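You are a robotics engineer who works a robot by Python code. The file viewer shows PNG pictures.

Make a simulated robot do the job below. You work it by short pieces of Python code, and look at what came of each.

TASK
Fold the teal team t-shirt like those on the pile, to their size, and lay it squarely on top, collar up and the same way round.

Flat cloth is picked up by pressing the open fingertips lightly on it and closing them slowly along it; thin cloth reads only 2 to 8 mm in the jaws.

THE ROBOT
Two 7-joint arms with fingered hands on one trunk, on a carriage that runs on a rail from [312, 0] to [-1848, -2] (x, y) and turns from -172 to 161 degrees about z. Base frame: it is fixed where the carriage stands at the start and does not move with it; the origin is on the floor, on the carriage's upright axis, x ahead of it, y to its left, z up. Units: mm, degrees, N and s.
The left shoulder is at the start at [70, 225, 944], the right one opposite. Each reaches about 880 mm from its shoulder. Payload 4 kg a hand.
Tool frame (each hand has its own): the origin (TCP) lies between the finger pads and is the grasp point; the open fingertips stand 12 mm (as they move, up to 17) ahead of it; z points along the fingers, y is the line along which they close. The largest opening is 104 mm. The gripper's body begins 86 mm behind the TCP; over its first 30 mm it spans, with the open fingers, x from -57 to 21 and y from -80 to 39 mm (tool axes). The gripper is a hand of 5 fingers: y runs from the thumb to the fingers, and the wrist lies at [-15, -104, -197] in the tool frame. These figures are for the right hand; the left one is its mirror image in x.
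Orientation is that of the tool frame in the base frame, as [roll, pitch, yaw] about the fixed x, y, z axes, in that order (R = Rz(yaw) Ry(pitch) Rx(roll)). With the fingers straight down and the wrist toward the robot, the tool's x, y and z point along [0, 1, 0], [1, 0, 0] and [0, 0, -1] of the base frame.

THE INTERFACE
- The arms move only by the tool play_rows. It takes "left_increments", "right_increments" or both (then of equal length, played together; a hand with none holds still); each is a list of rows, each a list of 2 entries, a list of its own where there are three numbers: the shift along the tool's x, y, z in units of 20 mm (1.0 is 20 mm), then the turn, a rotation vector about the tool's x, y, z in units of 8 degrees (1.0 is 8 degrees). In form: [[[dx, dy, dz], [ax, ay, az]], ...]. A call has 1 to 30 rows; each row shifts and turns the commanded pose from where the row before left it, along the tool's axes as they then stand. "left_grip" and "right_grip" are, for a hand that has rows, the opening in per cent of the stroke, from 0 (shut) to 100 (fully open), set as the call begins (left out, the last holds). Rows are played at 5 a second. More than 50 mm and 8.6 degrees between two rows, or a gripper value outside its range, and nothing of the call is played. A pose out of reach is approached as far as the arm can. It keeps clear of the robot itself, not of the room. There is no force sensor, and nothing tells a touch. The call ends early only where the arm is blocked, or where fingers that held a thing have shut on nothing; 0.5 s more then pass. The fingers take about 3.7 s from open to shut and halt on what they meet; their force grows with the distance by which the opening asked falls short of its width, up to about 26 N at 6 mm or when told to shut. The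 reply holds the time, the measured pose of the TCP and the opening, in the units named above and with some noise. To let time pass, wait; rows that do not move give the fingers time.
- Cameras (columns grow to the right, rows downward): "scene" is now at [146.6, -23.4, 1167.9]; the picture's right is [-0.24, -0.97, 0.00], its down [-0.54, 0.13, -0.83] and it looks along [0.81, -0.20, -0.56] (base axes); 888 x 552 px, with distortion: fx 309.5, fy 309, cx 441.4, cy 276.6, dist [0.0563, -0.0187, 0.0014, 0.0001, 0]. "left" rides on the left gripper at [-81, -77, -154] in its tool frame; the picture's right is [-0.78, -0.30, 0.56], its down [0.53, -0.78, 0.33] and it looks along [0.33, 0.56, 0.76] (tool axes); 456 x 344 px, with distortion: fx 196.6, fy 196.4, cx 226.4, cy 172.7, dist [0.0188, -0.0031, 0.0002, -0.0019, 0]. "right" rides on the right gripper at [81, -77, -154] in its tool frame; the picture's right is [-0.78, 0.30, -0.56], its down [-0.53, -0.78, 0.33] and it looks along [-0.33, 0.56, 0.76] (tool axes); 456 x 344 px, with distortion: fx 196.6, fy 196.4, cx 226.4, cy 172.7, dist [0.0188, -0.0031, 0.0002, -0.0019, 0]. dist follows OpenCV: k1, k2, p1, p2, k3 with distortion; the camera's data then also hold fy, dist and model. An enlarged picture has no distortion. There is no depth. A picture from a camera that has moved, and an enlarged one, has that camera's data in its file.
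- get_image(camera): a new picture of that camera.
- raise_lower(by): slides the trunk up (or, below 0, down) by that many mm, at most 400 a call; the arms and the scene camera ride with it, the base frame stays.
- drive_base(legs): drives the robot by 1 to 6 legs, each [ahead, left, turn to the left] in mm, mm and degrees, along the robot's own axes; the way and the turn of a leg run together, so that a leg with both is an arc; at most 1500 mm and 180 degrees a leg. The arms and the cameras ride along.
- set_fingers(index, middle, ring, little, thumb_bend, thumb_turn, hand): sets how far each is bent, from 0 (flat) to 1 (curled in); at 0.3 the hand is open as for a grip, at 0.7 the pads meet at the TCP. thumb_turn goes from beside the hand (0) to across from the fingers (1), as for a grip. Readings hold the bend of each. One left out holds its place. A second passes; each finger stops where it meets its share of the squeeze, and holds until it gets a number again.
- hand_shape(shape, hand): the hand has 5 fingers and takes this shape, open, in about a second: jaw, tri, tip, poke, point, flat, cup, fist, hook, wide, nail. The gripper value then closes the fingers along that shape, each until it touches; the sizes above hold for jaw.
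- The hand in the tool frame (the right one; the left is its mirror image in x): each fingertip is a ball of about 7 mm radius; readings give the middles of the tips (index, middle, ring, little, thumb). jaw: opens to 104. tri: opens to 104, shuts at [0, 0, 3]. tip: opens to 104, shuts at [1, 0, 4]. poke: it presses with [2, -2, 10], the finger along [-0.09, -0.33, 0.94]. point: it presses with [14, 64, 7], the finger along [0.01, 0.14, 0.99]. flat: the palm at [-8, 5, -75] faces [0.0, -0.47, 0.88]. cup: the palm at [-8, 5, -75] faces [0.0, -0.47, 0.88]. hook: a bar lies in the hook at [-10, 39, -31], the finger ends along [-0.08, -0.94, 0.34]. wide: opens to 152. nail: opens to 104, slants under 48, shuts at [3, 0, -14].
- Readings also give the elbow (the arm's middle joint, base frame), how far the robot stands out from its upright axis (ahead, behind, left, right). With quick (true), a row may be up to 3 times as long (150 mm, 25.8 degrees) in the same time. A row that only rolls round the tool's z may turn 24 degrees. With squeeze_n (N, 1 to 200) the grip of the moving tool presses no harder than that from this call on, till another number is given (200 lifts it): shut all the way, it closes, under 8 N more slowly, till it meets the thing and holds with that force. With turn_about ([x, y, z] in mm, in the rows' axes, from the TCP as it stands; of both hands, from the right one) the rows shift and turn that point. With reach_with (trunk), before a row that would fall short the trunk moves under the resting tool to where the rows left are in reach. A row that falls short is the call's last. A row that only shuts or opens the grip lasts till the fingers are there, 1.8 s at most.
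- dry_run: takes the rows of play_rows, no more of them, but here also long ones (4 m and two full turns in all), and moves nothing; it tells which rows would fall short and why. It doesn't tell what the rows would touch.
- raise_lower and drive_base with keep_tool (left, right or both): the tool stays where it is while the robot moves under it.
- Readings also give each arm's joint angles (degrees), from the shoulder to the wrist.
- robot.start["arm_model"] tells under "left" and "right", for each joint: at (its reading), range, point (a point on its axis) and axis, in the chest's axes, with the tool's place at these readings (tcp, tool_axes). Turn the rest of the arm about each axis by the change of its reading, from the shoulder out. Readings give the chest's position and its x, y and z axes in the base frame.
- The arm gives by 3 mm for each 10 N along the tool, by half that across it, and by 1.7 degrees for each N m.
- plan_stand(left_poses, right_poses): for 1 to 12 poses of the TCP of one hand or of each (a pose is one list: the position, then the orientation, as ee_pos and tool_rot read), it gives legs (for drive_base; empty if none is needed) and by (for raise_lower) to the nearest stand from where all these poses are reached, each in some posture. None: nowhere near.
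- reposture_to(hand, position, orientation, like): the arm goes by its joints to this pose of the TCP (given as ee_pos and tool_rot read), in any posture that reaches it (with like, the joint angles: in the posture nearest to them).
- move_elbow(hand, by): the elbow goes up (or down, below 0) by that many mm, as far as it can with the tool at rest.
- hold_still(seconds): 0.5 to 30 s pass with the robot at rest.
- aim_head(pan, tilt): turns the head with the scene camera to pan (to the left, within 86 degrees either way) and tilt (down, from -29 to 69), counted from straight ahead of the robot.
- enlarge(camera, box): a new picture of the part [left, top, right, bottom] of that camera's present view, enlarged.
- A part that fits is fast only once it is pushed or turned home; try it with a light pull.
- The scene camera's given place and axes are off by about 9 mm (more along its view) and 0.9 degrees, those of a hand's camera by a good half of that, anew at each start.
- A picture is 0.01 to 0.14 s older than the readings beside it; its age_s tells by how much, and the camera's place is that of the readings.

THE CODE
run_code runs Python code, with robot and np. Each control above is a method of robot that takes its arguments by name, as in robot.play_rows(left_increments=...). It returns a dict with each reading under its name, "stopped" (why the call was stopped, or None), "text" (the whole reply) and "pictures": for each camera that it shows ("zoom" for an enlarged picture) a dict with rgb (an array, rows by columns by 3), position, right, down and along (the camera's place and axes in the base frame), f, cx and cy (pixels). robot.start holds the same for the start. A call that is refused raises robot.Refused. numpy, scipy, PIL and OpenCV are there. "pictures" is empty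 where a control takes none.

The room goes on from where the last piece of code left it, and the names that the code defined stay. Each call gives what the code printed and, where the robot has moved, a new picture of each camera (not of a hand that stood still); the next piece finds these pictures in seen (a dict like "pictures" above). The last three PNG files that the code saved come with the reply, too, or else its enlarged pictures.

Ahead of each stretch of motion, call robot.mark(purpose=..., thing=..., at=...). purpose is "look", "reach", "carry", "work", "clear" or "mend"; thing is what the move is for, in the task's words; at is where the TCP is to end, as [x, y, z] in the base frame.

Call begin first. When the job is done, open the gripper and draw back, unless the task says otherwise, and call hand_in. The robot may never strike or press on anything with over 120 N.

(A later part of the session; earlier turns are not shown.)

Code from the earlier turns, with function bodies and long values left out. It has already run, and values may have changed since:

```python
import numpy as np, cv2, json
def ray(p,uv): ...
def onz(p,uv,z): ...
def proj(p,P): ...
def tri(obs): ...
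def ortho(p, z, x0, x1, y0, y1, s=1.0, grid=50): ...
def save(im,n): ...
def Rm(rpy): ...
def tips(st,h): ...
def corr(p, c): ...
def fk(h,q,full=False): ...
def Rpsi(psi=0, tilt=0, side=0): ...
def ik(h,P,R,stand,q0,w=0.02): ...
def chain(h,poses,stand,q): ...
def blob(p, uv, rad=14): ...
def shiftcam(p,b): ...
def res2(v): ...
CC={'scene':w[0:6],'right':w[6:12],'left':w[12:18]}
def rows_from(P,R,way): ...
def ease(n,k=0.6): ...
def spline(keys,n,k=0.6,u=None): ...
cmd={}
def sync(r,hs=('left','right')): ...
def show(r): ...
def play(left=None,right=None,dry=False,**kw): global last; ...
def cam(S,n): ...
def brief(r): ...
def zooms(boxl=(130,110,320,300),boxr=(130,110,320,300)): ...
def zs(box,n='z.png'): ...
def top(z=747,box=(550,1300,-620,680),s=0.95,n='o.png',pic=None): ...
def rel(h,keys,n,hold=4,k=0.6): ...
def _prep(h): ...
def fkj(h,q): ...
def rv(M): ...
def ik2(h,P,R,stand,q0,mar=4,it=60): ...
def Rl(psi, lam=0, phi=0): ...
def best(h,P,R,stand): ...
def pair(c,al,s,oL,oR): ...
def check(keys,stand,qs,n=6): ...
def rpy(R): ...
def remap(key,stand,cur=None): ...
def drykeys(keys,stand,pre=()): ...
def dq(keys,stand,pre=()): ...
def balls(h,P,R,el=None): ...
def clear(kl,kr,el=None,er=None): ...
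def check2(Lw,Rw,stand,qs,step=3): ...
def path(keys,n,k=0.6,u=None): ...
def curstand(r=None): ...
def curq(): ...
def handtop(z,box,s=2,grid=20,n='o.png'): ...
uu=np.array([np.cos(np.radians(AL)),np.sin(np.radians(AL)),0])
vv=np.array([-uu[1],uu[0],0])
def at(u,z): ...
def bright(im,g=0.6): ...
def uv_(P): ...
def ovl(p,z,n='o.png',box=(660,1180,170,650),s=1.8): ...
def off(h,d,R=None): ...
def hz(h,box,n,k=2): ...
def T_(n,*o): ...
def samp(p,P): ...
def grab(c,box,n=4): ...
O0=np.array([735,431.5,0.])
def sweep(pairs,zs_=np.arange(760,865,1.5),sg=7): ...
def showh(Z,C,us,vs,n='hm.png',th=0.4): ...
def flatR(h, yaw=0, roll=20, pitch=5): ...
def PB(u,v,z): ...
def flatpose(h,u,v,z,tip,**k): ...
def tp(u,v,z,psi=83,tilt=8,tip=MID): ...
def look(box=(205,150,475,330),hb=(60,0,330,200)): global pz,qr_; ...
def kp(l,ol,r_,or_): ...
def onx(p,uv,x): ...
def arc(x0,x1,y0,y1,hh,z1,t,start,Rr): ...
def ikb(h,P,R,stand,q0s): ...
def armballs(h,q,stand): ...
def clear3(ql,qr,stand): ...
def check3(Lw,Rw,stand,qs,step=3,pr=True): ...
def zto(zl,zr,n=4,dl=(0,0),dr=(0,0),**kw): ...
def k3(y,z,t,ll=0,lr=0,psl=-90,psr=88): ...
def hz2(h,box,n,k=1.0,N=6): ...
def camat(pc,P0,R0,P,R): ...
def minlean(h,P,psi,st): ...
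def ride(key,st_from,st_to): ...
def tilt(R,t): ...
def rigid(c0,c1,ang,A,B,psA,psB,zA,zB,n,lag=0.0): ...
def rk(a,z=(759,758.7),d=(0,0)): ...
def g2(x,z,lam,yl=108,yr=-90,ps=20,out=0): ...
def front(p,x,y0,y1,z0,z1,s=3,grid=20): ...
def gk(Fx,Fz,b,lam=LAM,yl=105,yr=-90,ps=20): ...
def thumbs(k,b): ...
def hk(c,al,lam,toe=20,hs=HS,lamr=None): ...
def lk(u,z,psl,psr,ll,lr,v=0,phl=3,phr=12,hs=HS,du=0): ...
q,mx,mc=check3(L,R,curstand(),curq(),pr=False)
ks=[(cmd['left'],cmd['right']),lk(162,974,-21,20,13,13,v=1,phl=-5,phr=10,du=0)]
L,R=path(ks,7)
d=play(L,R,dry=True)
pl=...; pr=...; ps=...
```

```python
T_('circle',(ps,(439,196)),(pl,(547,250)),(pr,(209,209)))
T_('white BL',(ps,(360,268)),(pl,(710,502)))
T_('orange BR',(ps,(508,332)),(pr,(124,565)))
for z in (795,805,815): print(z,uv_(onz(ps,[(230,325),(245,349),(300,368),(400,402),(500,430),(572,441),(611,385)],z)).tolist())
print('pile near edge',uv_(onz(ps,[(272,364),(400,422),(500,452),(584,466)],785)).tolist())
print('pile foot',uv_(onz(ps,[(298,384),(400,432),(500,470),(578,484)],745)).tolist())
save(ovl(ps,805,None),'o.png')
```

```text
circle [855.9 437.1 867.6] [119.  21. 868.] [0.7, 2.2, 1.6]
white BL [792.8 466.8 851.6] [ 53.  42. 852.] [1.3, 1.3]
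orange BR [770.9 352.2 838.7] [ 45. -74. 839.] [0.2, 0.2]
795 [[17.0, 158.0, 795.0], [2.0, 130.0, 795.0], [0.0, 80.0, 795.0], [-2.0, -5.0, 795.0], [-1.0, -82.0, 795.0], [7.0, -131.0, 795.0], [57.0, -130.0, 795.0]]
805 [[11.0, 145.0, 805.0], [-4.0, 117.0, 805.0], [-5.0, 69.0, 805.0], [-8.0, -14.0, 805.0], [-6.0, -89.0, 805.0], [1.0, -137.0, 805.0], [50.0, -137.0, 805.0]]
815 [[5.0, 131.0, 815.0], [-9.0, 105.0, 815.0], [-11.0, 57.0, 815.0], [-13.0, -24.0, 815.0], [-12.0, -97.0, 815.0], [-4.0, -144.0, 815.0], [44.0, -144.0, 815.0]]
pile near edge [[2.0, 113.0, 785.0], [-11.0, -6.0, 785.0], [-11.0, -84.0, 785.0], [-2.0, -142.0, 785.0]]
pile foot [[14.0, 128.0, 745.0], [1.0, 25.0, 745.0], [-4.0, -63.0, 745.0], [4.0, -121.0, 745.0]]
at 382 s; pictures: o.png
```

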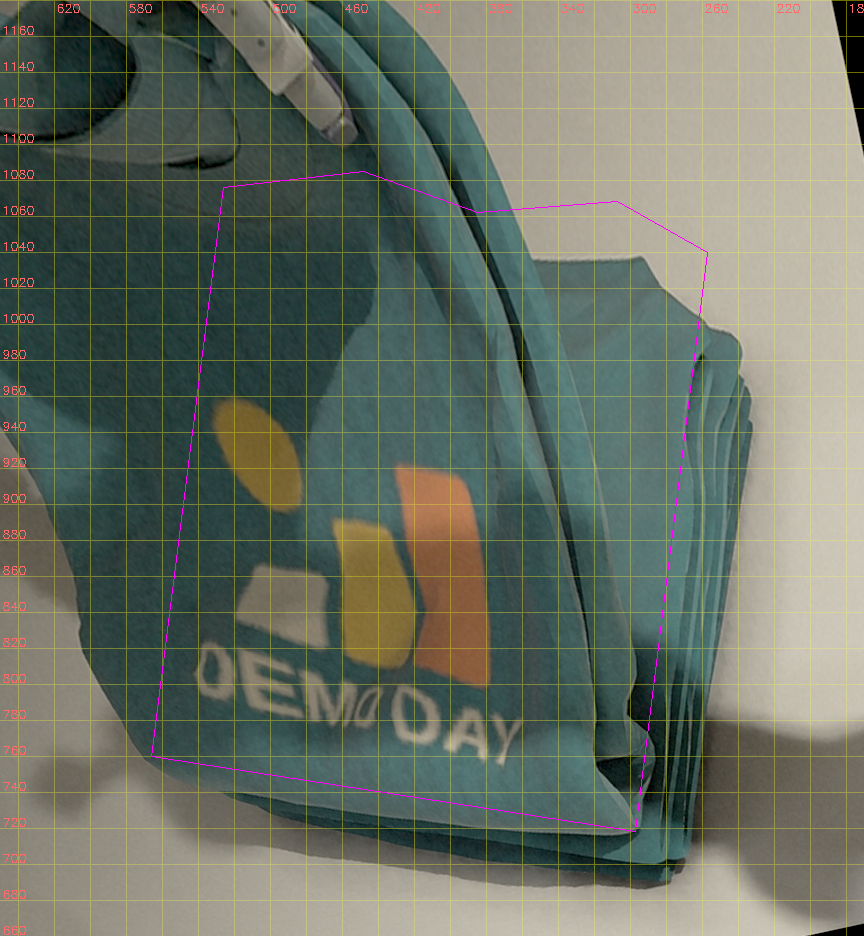

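```python
ks=[(cmd['left'],cmd['right']),lk(192,935,-20,20,11,11,v=0,phl=-3,phr=10,hs=99),lk(227,885,-18,20,9,9,v=-2,phl=0,phr=10,hs=99.5),lk(256,845,-17,20,7,7,v=-3,phl=3,phr=10,hs=100),lk(271,822,-16,20,6,6,v=-3,phl=3,phr=10,hs=100)]
L,R=path(ks,14)
q,mx,mc=check3(L,R,curstand(),curq(),pr=False);print(mx,mc)
d=play(L,R,dry=True)
if 'every row' in d['text'] and mc>15:
    r=play(L,R);brief(r)
    ps=zs((170,120,450,320),'z.png')
    pl=hz2('left',(150,100,456,344),'hl.png',k=1.8,N=2);pr=hz2('right',(0,60,310,344),'hr.png',k=1.8,N=2)
```

```text
0.05831685887845721 31.696847544975967
every row is in reach
left fingertips at the last pose, as now bent (base frame): [[1019.0, 485.0, 817.0], [1023.0, 503.0, 819.0], [1023.0, 520.0, 822.0], [1027.0, 534.0, 835.0], [1003.0, 495.0, 818.0]]
right fingertips at the last pose, as now bent (base frame): [[994.0, 304.0, 816.0], [998.0, 288.0, 817.0], [999.0, 270.0, 821.0], [1005.0, 257.0, 834.0], [977.0, 292.0, 815.0]]
l cmd z 822.0 dev [-1.5 -0.7  0.7] rot [174.1, -2.1, 74.2] gap 0.0 tips [[6.5, 5.1], [4.3, 4.7], [-11.9, 3.6]] None
r cmd z 822.0 dev [-0.8 -0.5 -0.5] rot [173.9, 1.1, 110.1] gap 0.0 tips [[5.7, 4.2], [4.0, 3.6], [-13.2, 4.6]] None
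at 390 s; pictures: scene, right, left, z.png, hl.png, hr.png
```

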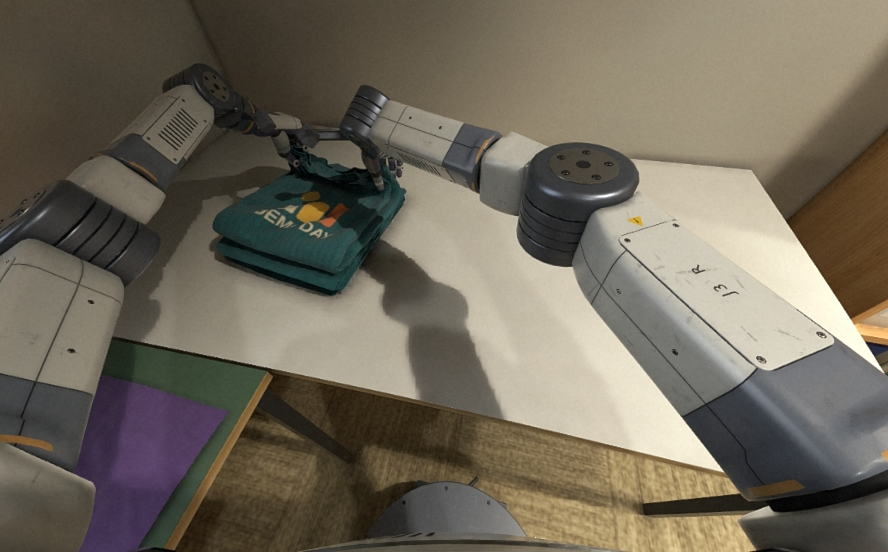

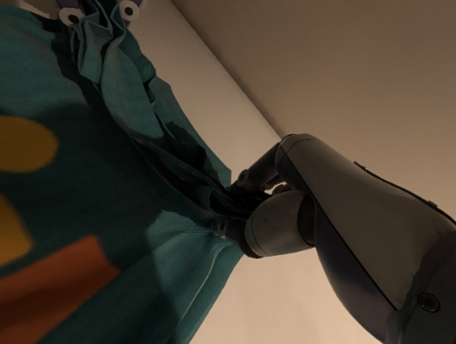

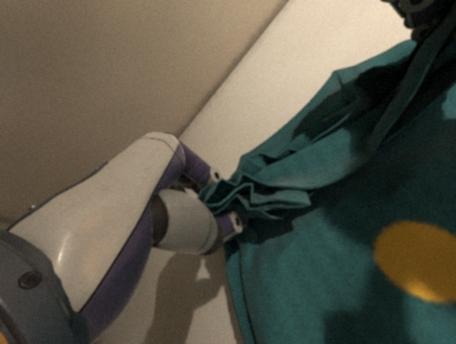

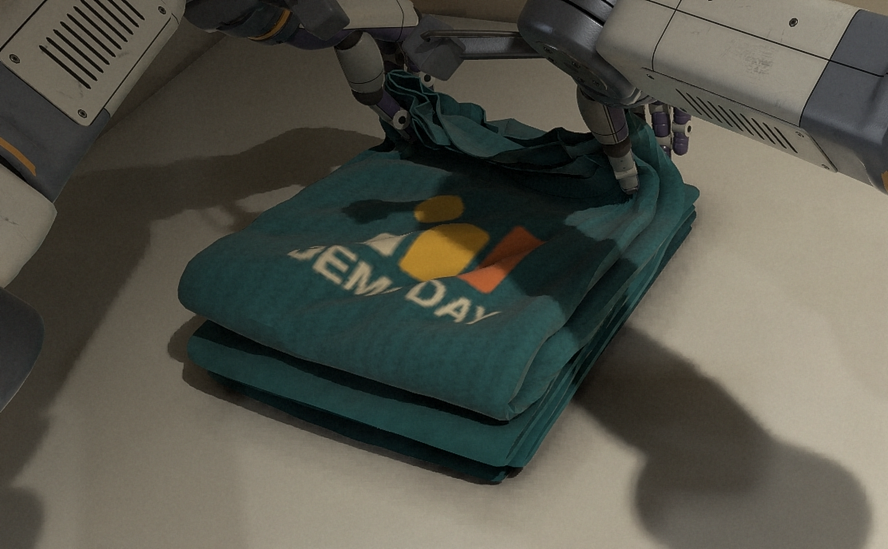

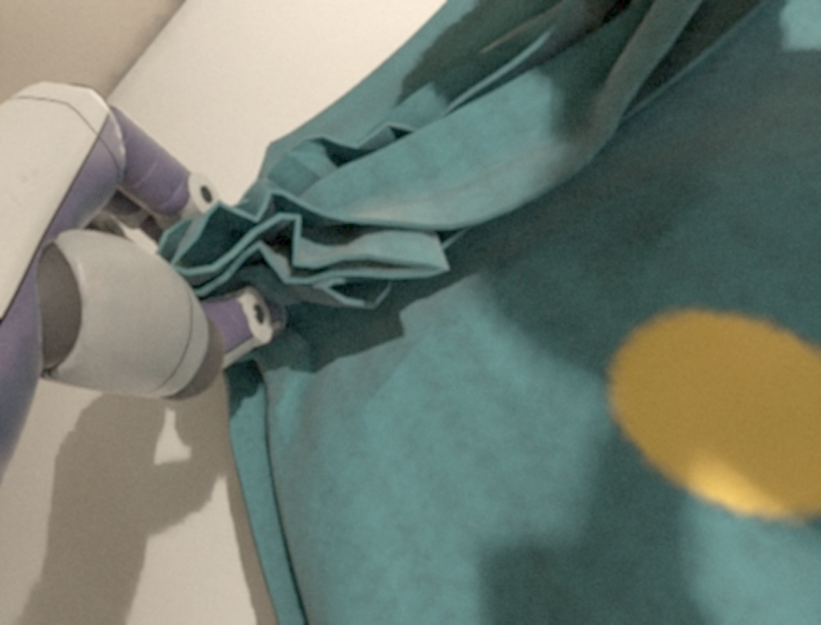

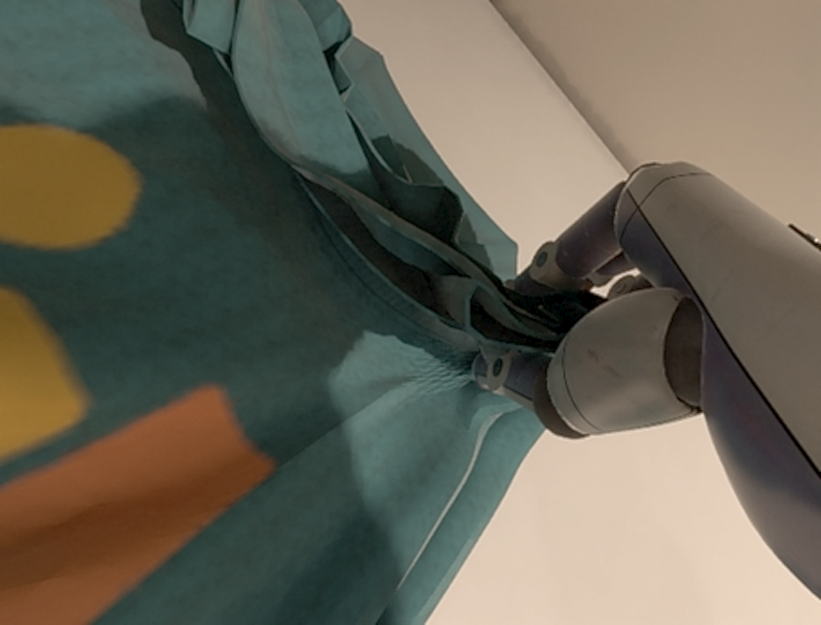

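```python
T_('circle',(ps,(439,208)),(pl,(730,412)),(pr,(40,186)))
T_('orange TL',(ps,(521,227)),(pr,(222,387)))
T_('orange TR',(ps,(543,242)),(pr,(275,466)))
for z in (800,810,820): print(z,uv_(onz(ps,[(178,292),(195,315),(300,358),(400,395),(510,420),(580,348),(640,255),(260,203),(330,170)],z)).tolist())
print('pile near edge',uv_(onz(ps,[(188,345),(300,400),(400,436),(500,466),(524,463)],780)).tolist())
save(ovl(ps,812,None),'o.png')
```

```text
circle [910.  422.5 819.2] [175.  13. 819.] [0.9, 2.4, 1.5]
orange TL [908.3 353.3 815.1] [182. -56. 815.] [1.3, 1.3]
orange TR [901.5 329.6 812.8] [178. -81. 813.] [5.2, 5.2]
800 [[48.0, 159.0, 800.0], [33.0, 129.0, 800.0], [23.0, 30.0, 800.0], [17.0, -55.0, 800.0], [23.0, -136.0, 800.0], [95.0, -148.0, 800.0], [196.0, -145.0, 800.0], [153.0, 174.0, 800.0], [208.0, 149.0, 800.0]]
810 [[41.0, 145.0, 810.0], [26.0, 116.0, 810.0], [17.0, 19.0, 810.0], [11.0, -64.0, 810.0], [17.0, -142.0, 810.0], [87.0, -155.0, 810.0], [186.0, -152.0, 810.0], [144.0, 160.0, 810.0], [198.0, 135.0, 810.0]]
820 [[35.0, 132.0, 820.0], [20.0, 104.0, 820.0], [11.0, 9.0, 820.0], [6.0, -72.0, 820.0], [11.0, -149.0, 820.0], [79.0, -161.0, 820.0], [176.0, -158.0, 820.0], [135.0, 146.0, 820.0], [188.0, 122.0, 820.0]]
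pile near edge [[19.0, 137.0, 780.0], [3.0, 24.0, 780.0], [-1.0, -60.0, 780.0], [-1.0, -136.0, 780.0], [7.0, -150.0, 780.0]]
at 390 s; pictures: o.png
```

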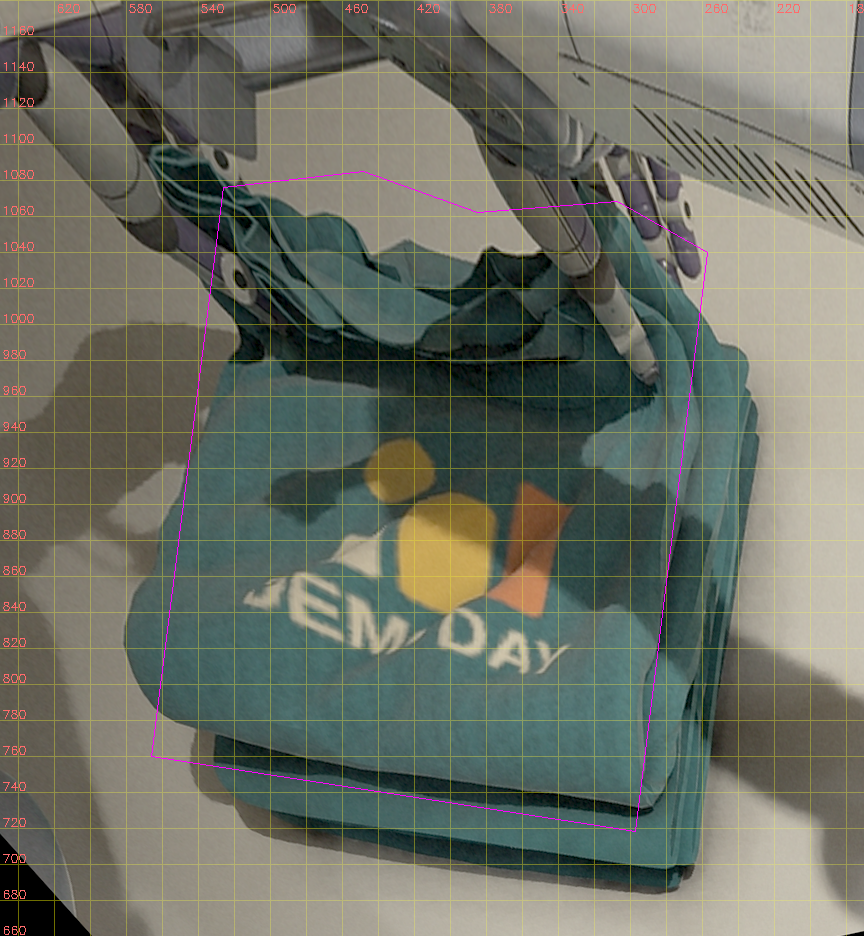

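```python
def zs2(box,n,N=4):
    ims=[]
    for i in range(N):
        p=robot.enlarge(camera='scene',box=list(box))['pictures']['zoom'];ims.append(p['rgb'].astype(np.float32))
    q=dict(corr(p,CC['scene']));q['rgb']=np.mean(ims,0).astype(np.uint8)
    if n:save(bright(q['rgb']),n)
    return q
ps=zs2((205,170,415,300),'z.png')
def onv(p,uv,v0):
    d=ray(p,uv);o=np.array(p['position']);t=(v0-(o-O0)@vv)/(d@vv);return uv_(o+d*t[:,None])
def side(p,v0,u0=-40,u1=380,z0=735,z1=880,s=2.6):
    us=np.arange(u0,u1,1/s);zz=np.arange(z1,z0,-1/s);Z,U=np.meshgrid(zz,us,indexing='ij')
    P=(O0+U[...,None]*uu+v0*vv+Z[...,None]*np.array([0,0,1.])).reshape(-1,3)-np.array(p['position'])
    a=P@np.array(p['along']);u=P@np.array(p['right'])/a;v=P@np.array(p['down'])/a
    im=bright(cv2.remap(np.ascontiguousarray(p['rgb']),(u*p['f']+p['cx']).reshape(U.shape).astype(np.float32),(v*p['f']+p['cy']).reshape(U.shape).astype(np.float32),cv2.INTER_CUBIC)).copy();ov=im.copy()
    for z in range(740,z1,20):cv2.line(ov,(0,int((z1-z)*s)),(im.shape[1],int((z1-z)*s)),(255,255,0),1)
    for u_ in range(u0,u1,40):cv2.line(ov,(int((u_-u0)*s),0),(int((u_-u0)*s),im.shape[0]),(255,255,0),1)
    im=cv2.addWeighted(im,0.75,ov,0.25,0)
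    for z in range(740,z1,20):cv2.putText(im,str(z),(2,int((z1-z)*s)-2),0,0.4,(255,60,60),1)
    for u_ in range(u0,u1,40):cv2.putText(im,str(u_),(int((u_-u0)*s)+2,12),0,0.4,(255,60,60),1)
    return im
save(side(ps,-140),'s.png')
```

```text
at 395 s; pictures: z.png, s.png
```

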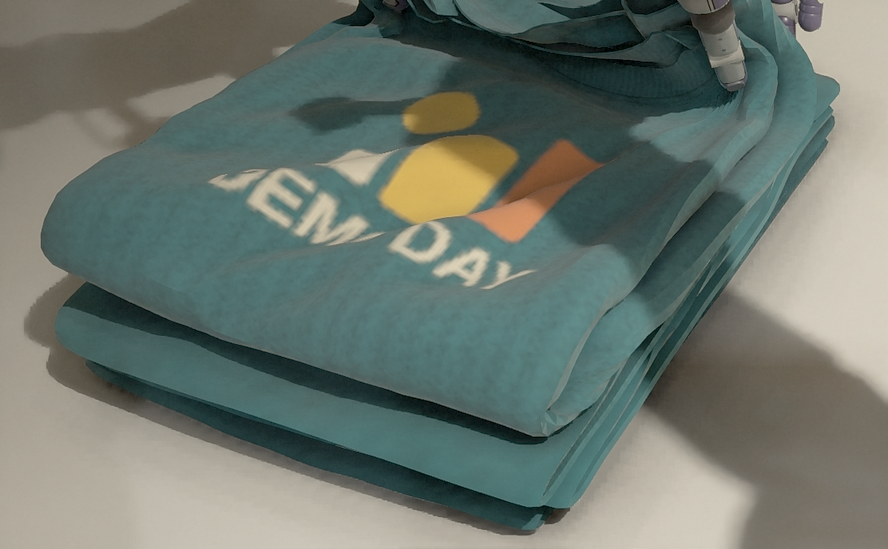

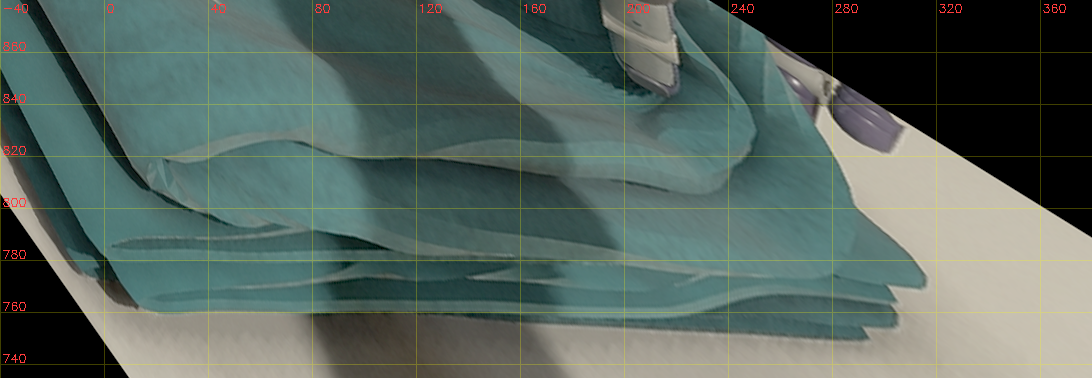

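```python
robot.mark(purpose='clear',thing='collar end of the teal t-shirt, laid flat on the pile',at=[1098,475,838])
k0=(cmd['left'],cmd['right'])
ks=[k0,lk(277,823,-16,20,6,6,v=-3,phl=3,phr=10,hs=100),lk(286,844,-16,21,10,10,v=-1,phl=2,phr=10,hs=96),lk(316,854,-16,22,20,19,v=0,phl=0,phr=12,hs=92),lk(338,844,-15,22,30,27,v=0,phl=3,phr=14,hs=90),lk(354,837,-14,22,37,33,v=0,phl=5,phr=14,hs=90)]
L,R=path(ks,19,k=0.3,u=[0,0.2,0.42,0.64,0.84,1])
q,mx,mc=check3(L,R,curstand(),curq(),pr=False);print(mx,mc)
print([uv_(P+Rr@[0,-31,3]).tolist() for P,Rr in ks[-1]],[uv_(P+Rr@[0,-31,3]).tolist() for P,Rr in ks[3]])
d=play(L,R,dry=True)
if 'every row' in d['text'] and mc>12:
    r=play(L,R,left_grip=45,right_grip=45);brief(r)
    ps=zs((170,120,450,320),'z.png')
    pl=hz2('left',(150,100,456,344),'hl.png',k=1.8,N=2);pr=hz2('right',(0,60,310,344),'hr.png',k=1.8,N=2)
```

```text
0.09279227896092049 22.52743978402046
[[[331.0, 95.0, 817.0]], [[333.0, -103.0, 818.0]]] [[[288.0, 97.0, 841.0]], [[291.0, -106.0, 841.0]]]
every row is in reach
left fingertips at the last pose, as now bent (base frame): [[1103.0, 468.0, 835.0], [1105.0, 486.0, 839.0], [1103.0, 502.0, 842.0], [1098.0, 516.0, 856.0], [1089.0, 478.0, 827.0]]
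right fingertips at the last pose, as now bent (base frame): [[1079.0, 307.0, 834.0], [1083.0, 291.0, 835.0], [1083.0, 273.0, 837.0], [1084.0, 258.0, 850.0], [1066.0, 296.0, 825.0]]
l cmd z 837.0 dev [-1.3 -0.5  0. ] rot [144.6, -11.6, 79.5] gap 46.8 tips [[30.4, 3.8], [30.9, 3.7], [-31.3, 3.3]] None
r cmd z 837.0 dev [-0.6 -0.  -0.9] rot [147.5, 4.5, 111.0] gap 47.6 tips [[30.3, 3.7], [30.8, 4.6], [-32.1, 3.1]] None
at 401 s; pictures: scene, right, left, z.png, hl.png, hr.png
```

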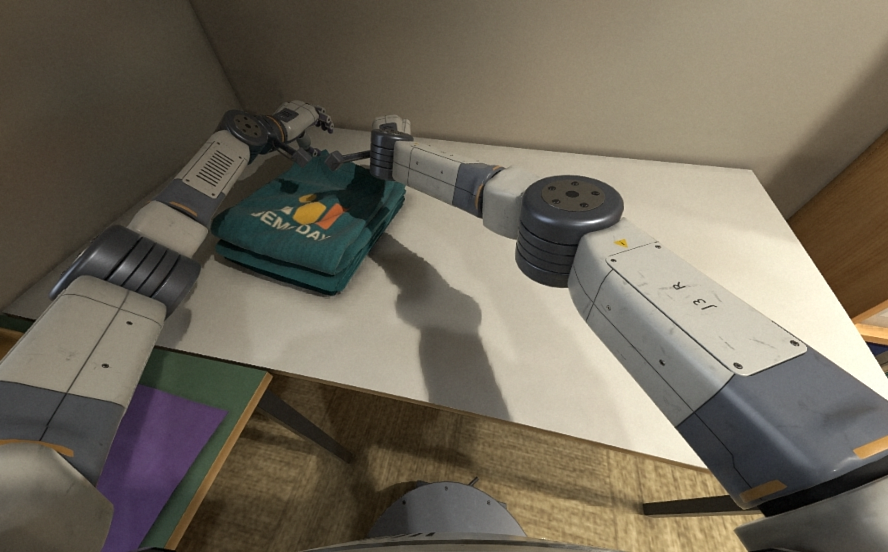

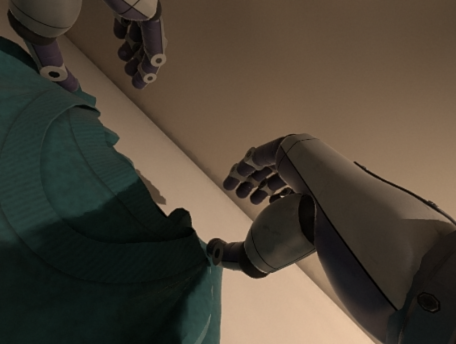

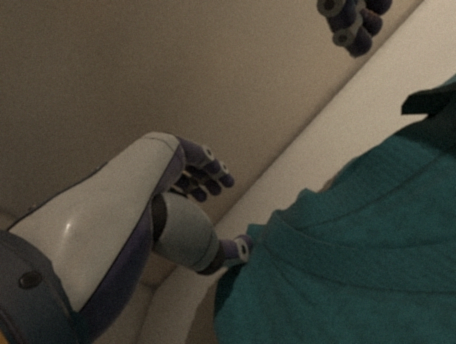

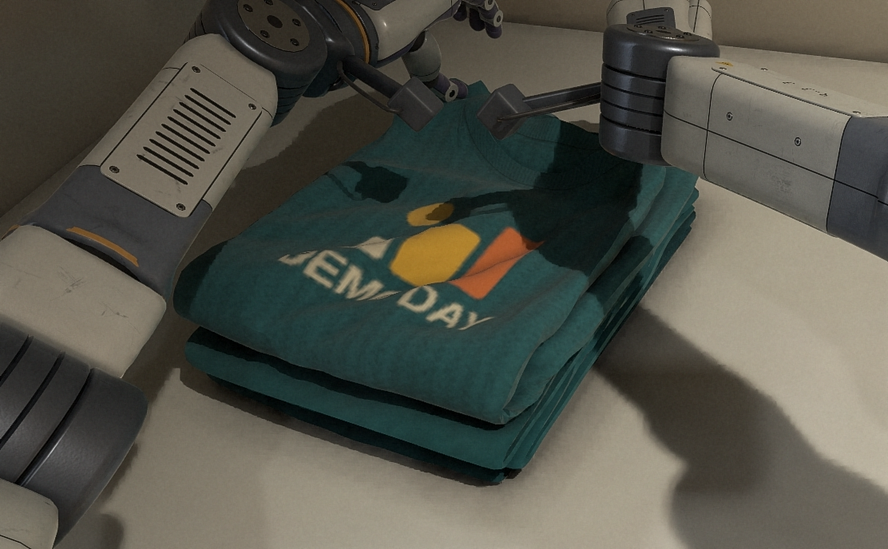

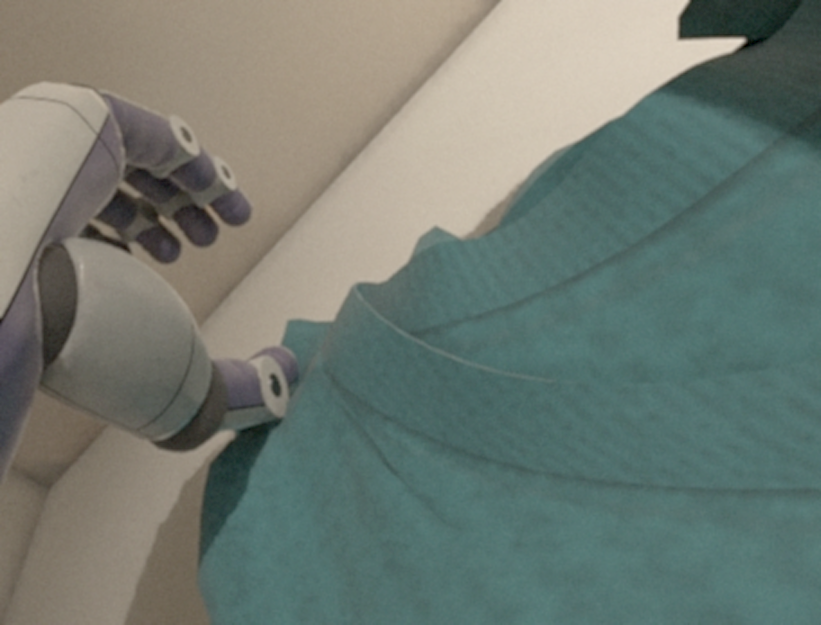

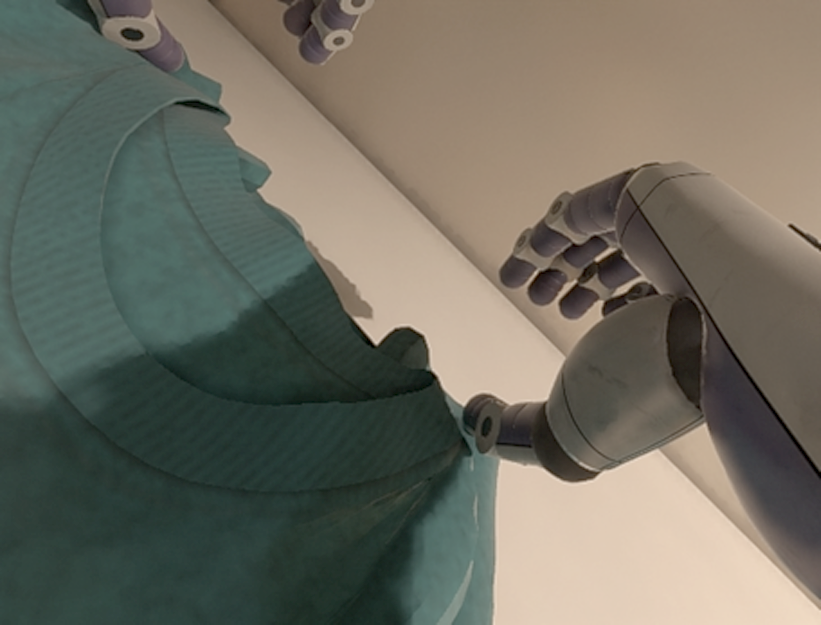

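```python
k0=(cmd['left'],cmd['right'])
ks=[k0,lk(345,880,-14,22,36,32,v=0,phl=5,phr=14,hs=94),kp(PB(230,150,960),(-22,24,-8),PB(220,-180,960),(28,22,22)),kp(PB(90,200,990),(-30,12,-30),PB(80,-270,990),(30,12,30))]
L,R=path(ks,15)
q,mx,mc=check3(L,R,curstand(),curq(),pr=False);print(mx,mc)
d=play(L,R,dry=True)
if 'every row' in d['text'] and mc>12:
    r=play(L,R);brief(r)
    ps=zs2((190,130,430,310),'z.png')
    save(ovl(ps,812,None),'o.png');save(side(ps,-140),'s.png')
```

```text
0.057800704553240316 23.895348064989363
every row is in reach
left fingertips at the last pose, as now bent (base frame): [[871.0, 598.0, 992.0], [881.0, 612.0, 993.0], [889.0, 627.0, 995.0], [896.0, 641.0, 1009.0], [823.0, 633.0, 981.0]]
right fingertips at the last pose, as now bent (base frame): [[803.0, 174.0, 991.0], [813.0, 159.0, 991.0], [820.0, 144.0, 995.0], [827.0, 132.0, 1007.0], [754.0, 138.0, 979.0]]
l cmd z 990.0 dev [-0.9 -0.4  0.5] rot [168.0, 0.0, 59.9] gap 46.8 tips [[30.4, 3.8], [30.9, 3.7], [-31.3, 3.3]] None
r cmd z 990.0 dev [-0.3 -0.7 -0.7] rot [167.9, -0.1, 120.3] gap 47.6 tips [[30.3, 3.7], [30.8, 4.6], [-32.1, 3.1]] None
at 405 s; pictures: scene, right, left, z.png, o.png, s.png
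```

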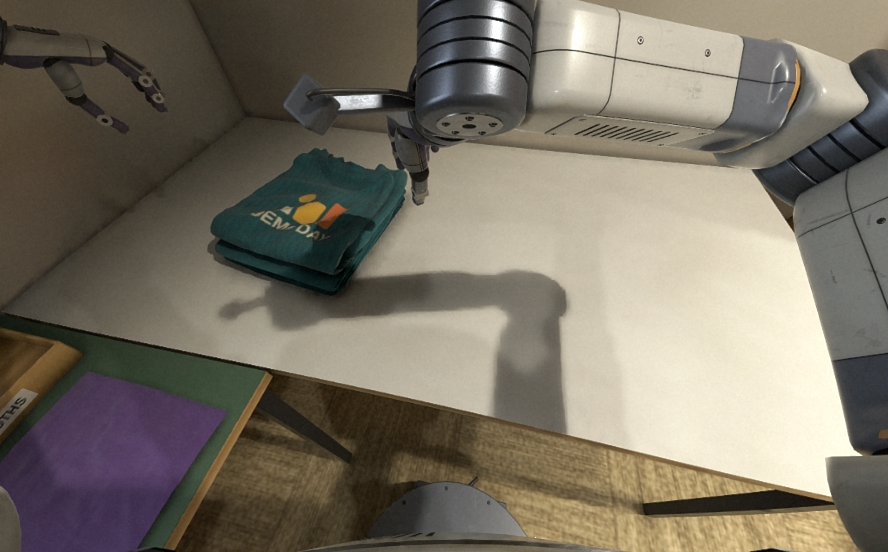

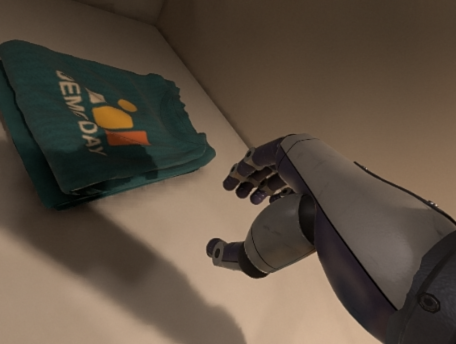

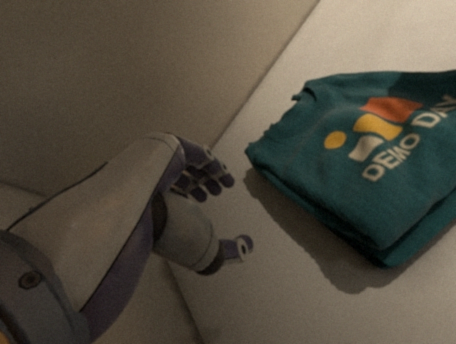

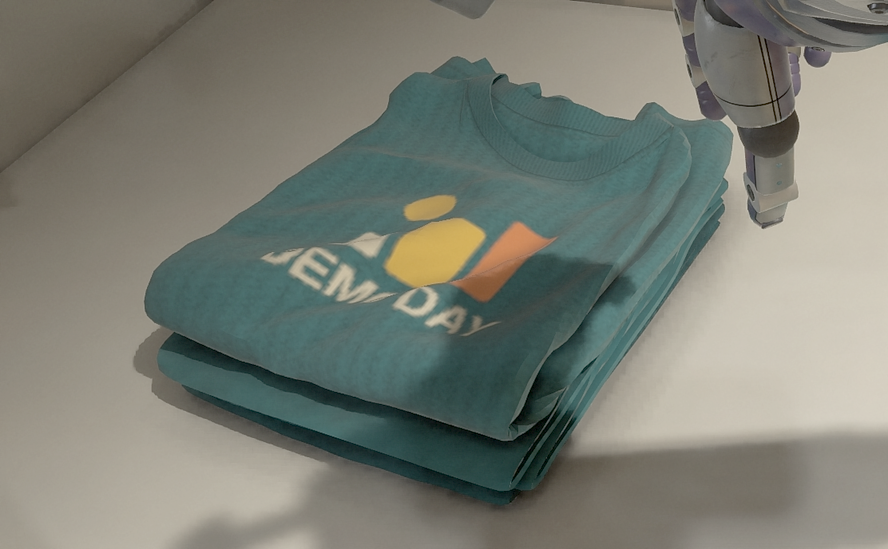

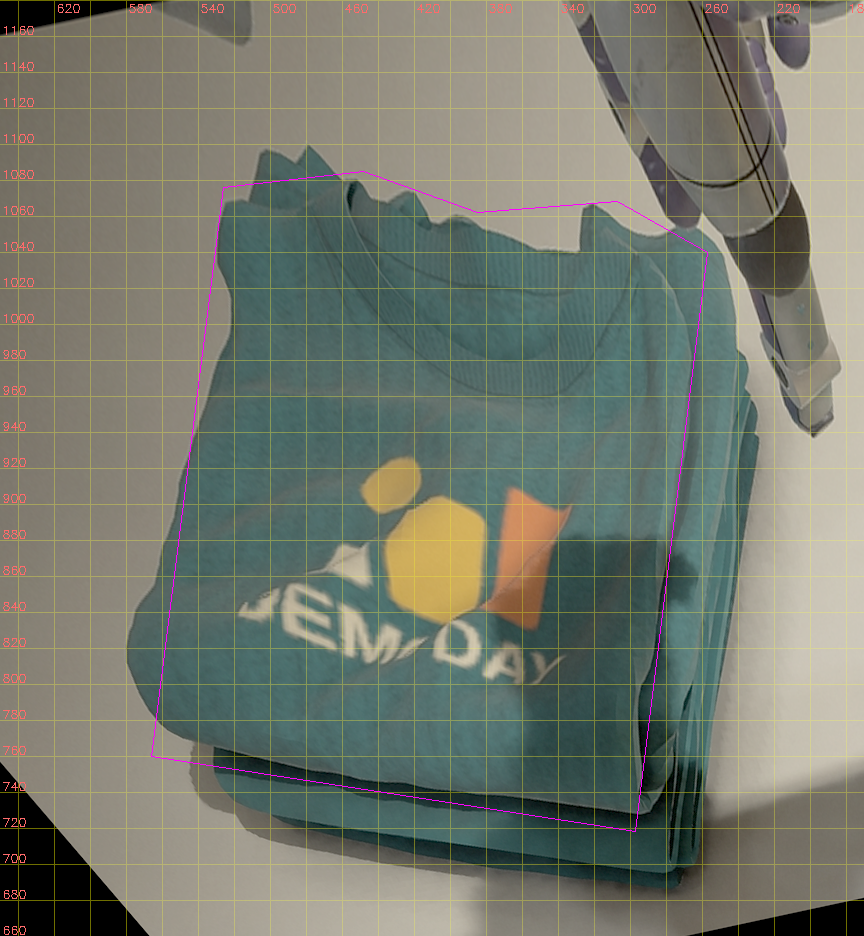

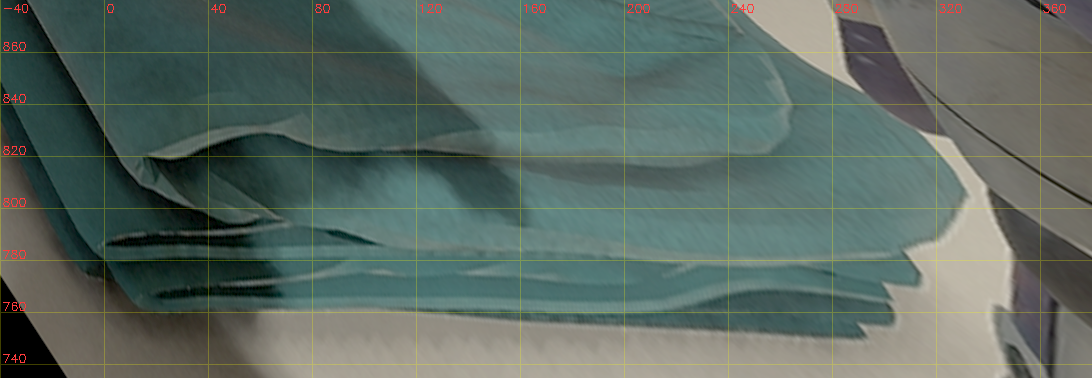

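```python
pl=hz2('left',(236,50,456,280),'hl.png',k=2.4,N=8);pr=hz2('right',(0,25,230,225),'hr.png',k=2.2,N=8)
gs=grab('scene',(190,130,430,310),6);gl=grab('left',(236,50,456,280),10);gr=grab('right',(0,25,230,225),10)
Z,C,us,vs=sweep([(gs,gr),(gs,gl),(gl,gr)])
showh(Z,C,us,vs,th=0.3)
```

```text
at 405 s; pictures: hl.png, hr.png, hm.png
```

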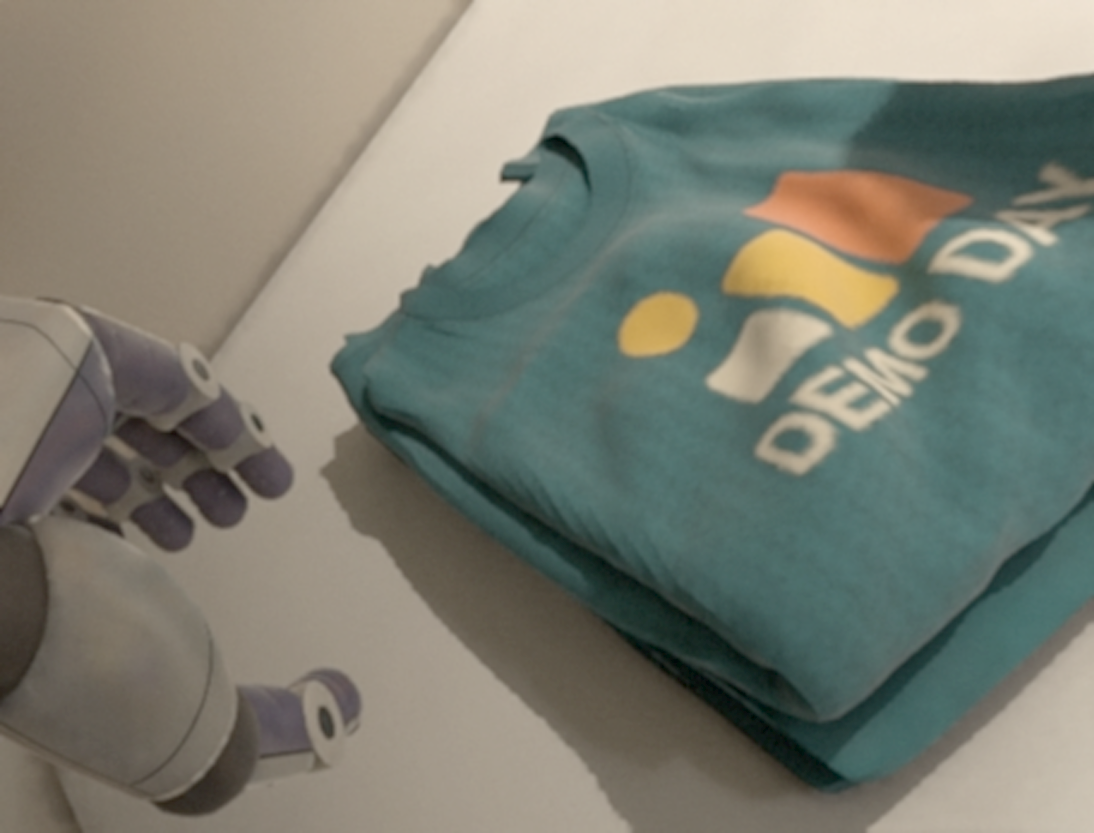

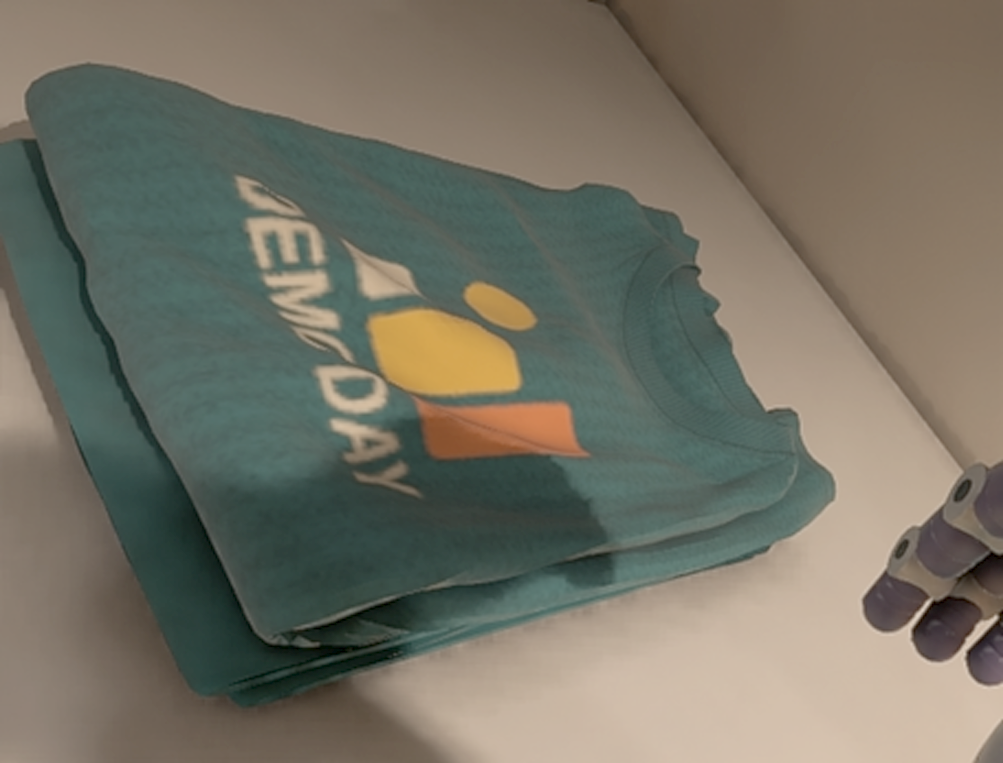

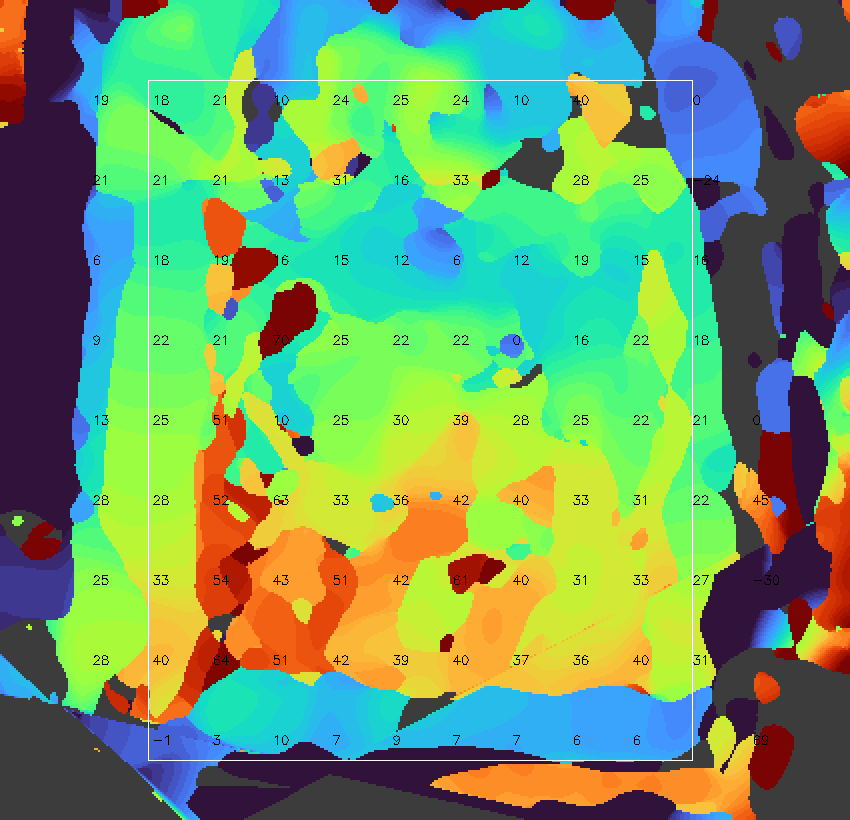

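```python
T_('shirt NL',(ps,(147,312)),(pl,(820,720)),(pr,(28,100)))
T_('shirt NR',(ps,(512,438)),(pr,(272,642)))
T_('hem tip L',(ps,(458,57)),(pl,(332,368)),(pr,(680,213)))
T_('shoulder L',(ps,(413,75)),(pl,(368,378)),(pr,(600,184)))
T_('hem corner R',(ps,(732,130)),(pr,(833,485)))
T_('neck L',(ps,(505,73)),(pr,(698,266)),(pl,(402,297)))
T_('neck R',(ps,(655,103)),(pr,(795,410)),(pl,(553,112)))
T_('pile NR',(ps,(520,487)),(pr,(205,695)))
T_('pile NL',(ps,(158,364)),(pl,(852,786)))
T_('D',(ps,(261,259)),(pl,(798,474)),(pr,(236,178)))
T_('E',(ps,(322,293)),(pl,(858,430)),(pr,(258,268)))
T_('D2',(ps,(398,307)),(pl,(930,270)),(pr,(316,370)))
T_('orange',(ps,(490,303)),(pl,(971,203)),(pr,(430,459)))
T_('circle',(ps,(430,208)),(pl,(657,325)),(pr,(501,307)))
# side edges
print('left lower edge',uv_(onz(pl,[(365,425),(450,495),(560,580),(660,645),(760,700)],795)).tolist())
print('left upper edge',uv_(onz(pl,[(375,410),(470,470),(600,555),(700,620),(780,675)],815)).tolist())
print('right lower edge',uv_(onz(pr,[(320,648),(420,630),(550,597),(680,565),(790,535)],792)).tolist())
```

```text
shirt NL [774.1 555.7 812.6] [ 23. 128. 813.] [2.1, 1.1, 1.7]
shirt NR [742.9 300.7 794.1] [  24. -129.  794.] [0.0, 0.0]
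hem tip L [1102.2  506.4  807.3] [355. 120. 807.] [0.8, 5.1, 4.8]
shoulder L [1036.   510.8  826.6] [289. 116. 827.] [6.2, 1.5, 6.9]
hem corner R [1135.7  282.8  747.8] [416. -98. 748.] [0.8, 0.8]
neck L [1070.2  447.1  818.1] [331.  57. 818.] [1.5, 1.8, 2.6]
neck R [1036.8  309.3  833.7] [315. -84. 834.] [3.6, 4.2, 0.9]
pile NR [723.1 296.  772.5] [   5. -136.  772.] [2.6, 2.6]
pile NL [763.2 565.4 775.7] [ 11. 136. 776.] [1.2, 1.2]
D [812.1 486.  839.2] [ 70.  64. 839.] [0.1, 0.9, 1.0]
E [809.1 453.7 819.6] [ 71.  31. 820.] [1.6, 0.2, 1.6]
D2 [805.4 392.1 829.1] [ 75. -30. 829.] [4.4, 10.5, 6.2]
orange [822.3 345.3 819. ] [ 97. -75. 819.] [1.7, 1.5, 1.0]
circle [905.5 427.1 816.8] [170.  17. 817.] [0.6, 1.0, 1.6]
left lower edge [[298.0, 138.0, 795.0], [211.0, 141.0, 795.0], [131.0, 142.0, 795.0], [81.0, 139.0, 795.0], [43.0, 133.0, 795.0]]
left upper edge [[280.0, 128.0, 815.0], [197.0, 126.0, 815.0], [115.0, 125.0, 815.0], [69.0, 124.0, 815.0], [38.0, 124.0, 815.0]]
right lower edge [[37.0, -135.0, 792.0], [72.0, -140.0, 792.0], [131.0, -141.0, 792.0], [208.0, -144.0, 792.0], [296.0, -146.0, 792.0]]
at 405 s; pictures: none, as the robot has not moved
```

```python
robot.mark(purpose='work',thing='fold of the teal t-shirt, patted flat',at=PB(75,90,780).round(0).tolist())
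r=robot.hand_shape(shape='flat',hand='left');r=robot.hand_shape(shape='flat',hand='right');last=r;show(r)
n=np.array([0,-0.47,0.88]);n/=np.linalg.norm(n);f=np.array([0,n[2],-n[1]])
for h in('left','right'):
    T=np.array(r[h+'_fingertips'])-[8 if h=='left' else -8,5,-75]
    print(h,'below palm plane',(T@n).round(1),'ahead',(T@f).round(1),'x',T[:,0])
```

```text
t 406.6 stopped None
left [848.2, 618.3, 990.4] [168.0, 0.0, 59.9] gap 96.0 dev [-0.8 -0.5  0.4] q [ 90.  54. -56.  42. 104. -84. -53.]
   tips [[-12.5, 96.1, -25.4], [11.1, 105.3, -18.4], [33.2, 97.9, -23.6], [54.9, 75.5, -36.0], [-42.7, 56.1, -47.2]] z [1035.2 1030.3 1033.8 1041.3 1048.2]
right [780.6, 153.2, 989.4] [168.0, -0.1, 120.3] gap 96.0 dev [-0.4 -0.5 -0.6] q [ 99.  20. -77. 116.  57. -90.  76.]
   tips [[10.7, 90.9, -19.3], [-11.0, 98.2, -12.7], [-32.6, 94.5, -20.6], [-53.4, 70.2, -29.7], [44.4, 54.5, -45.4]] z [1027.2 1022.2 1029.1 1033.  1045.2]
left below palm plane [0.8 2.7 1.6 1.2 0.4] ahead [103.7 115.1 106.2  80.6  58.2] x [-20.5   3.1  25.2  46.9 -50.7]
right below palm plane [ 8.7 11.   5.8  9.2  2.8] ahead [102.  111.6 104.6  78.9  57.6] x [ 18.7  -3.  -24.6 -45.4  52.4]
at 407 s; pictures: scene, right, left
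```

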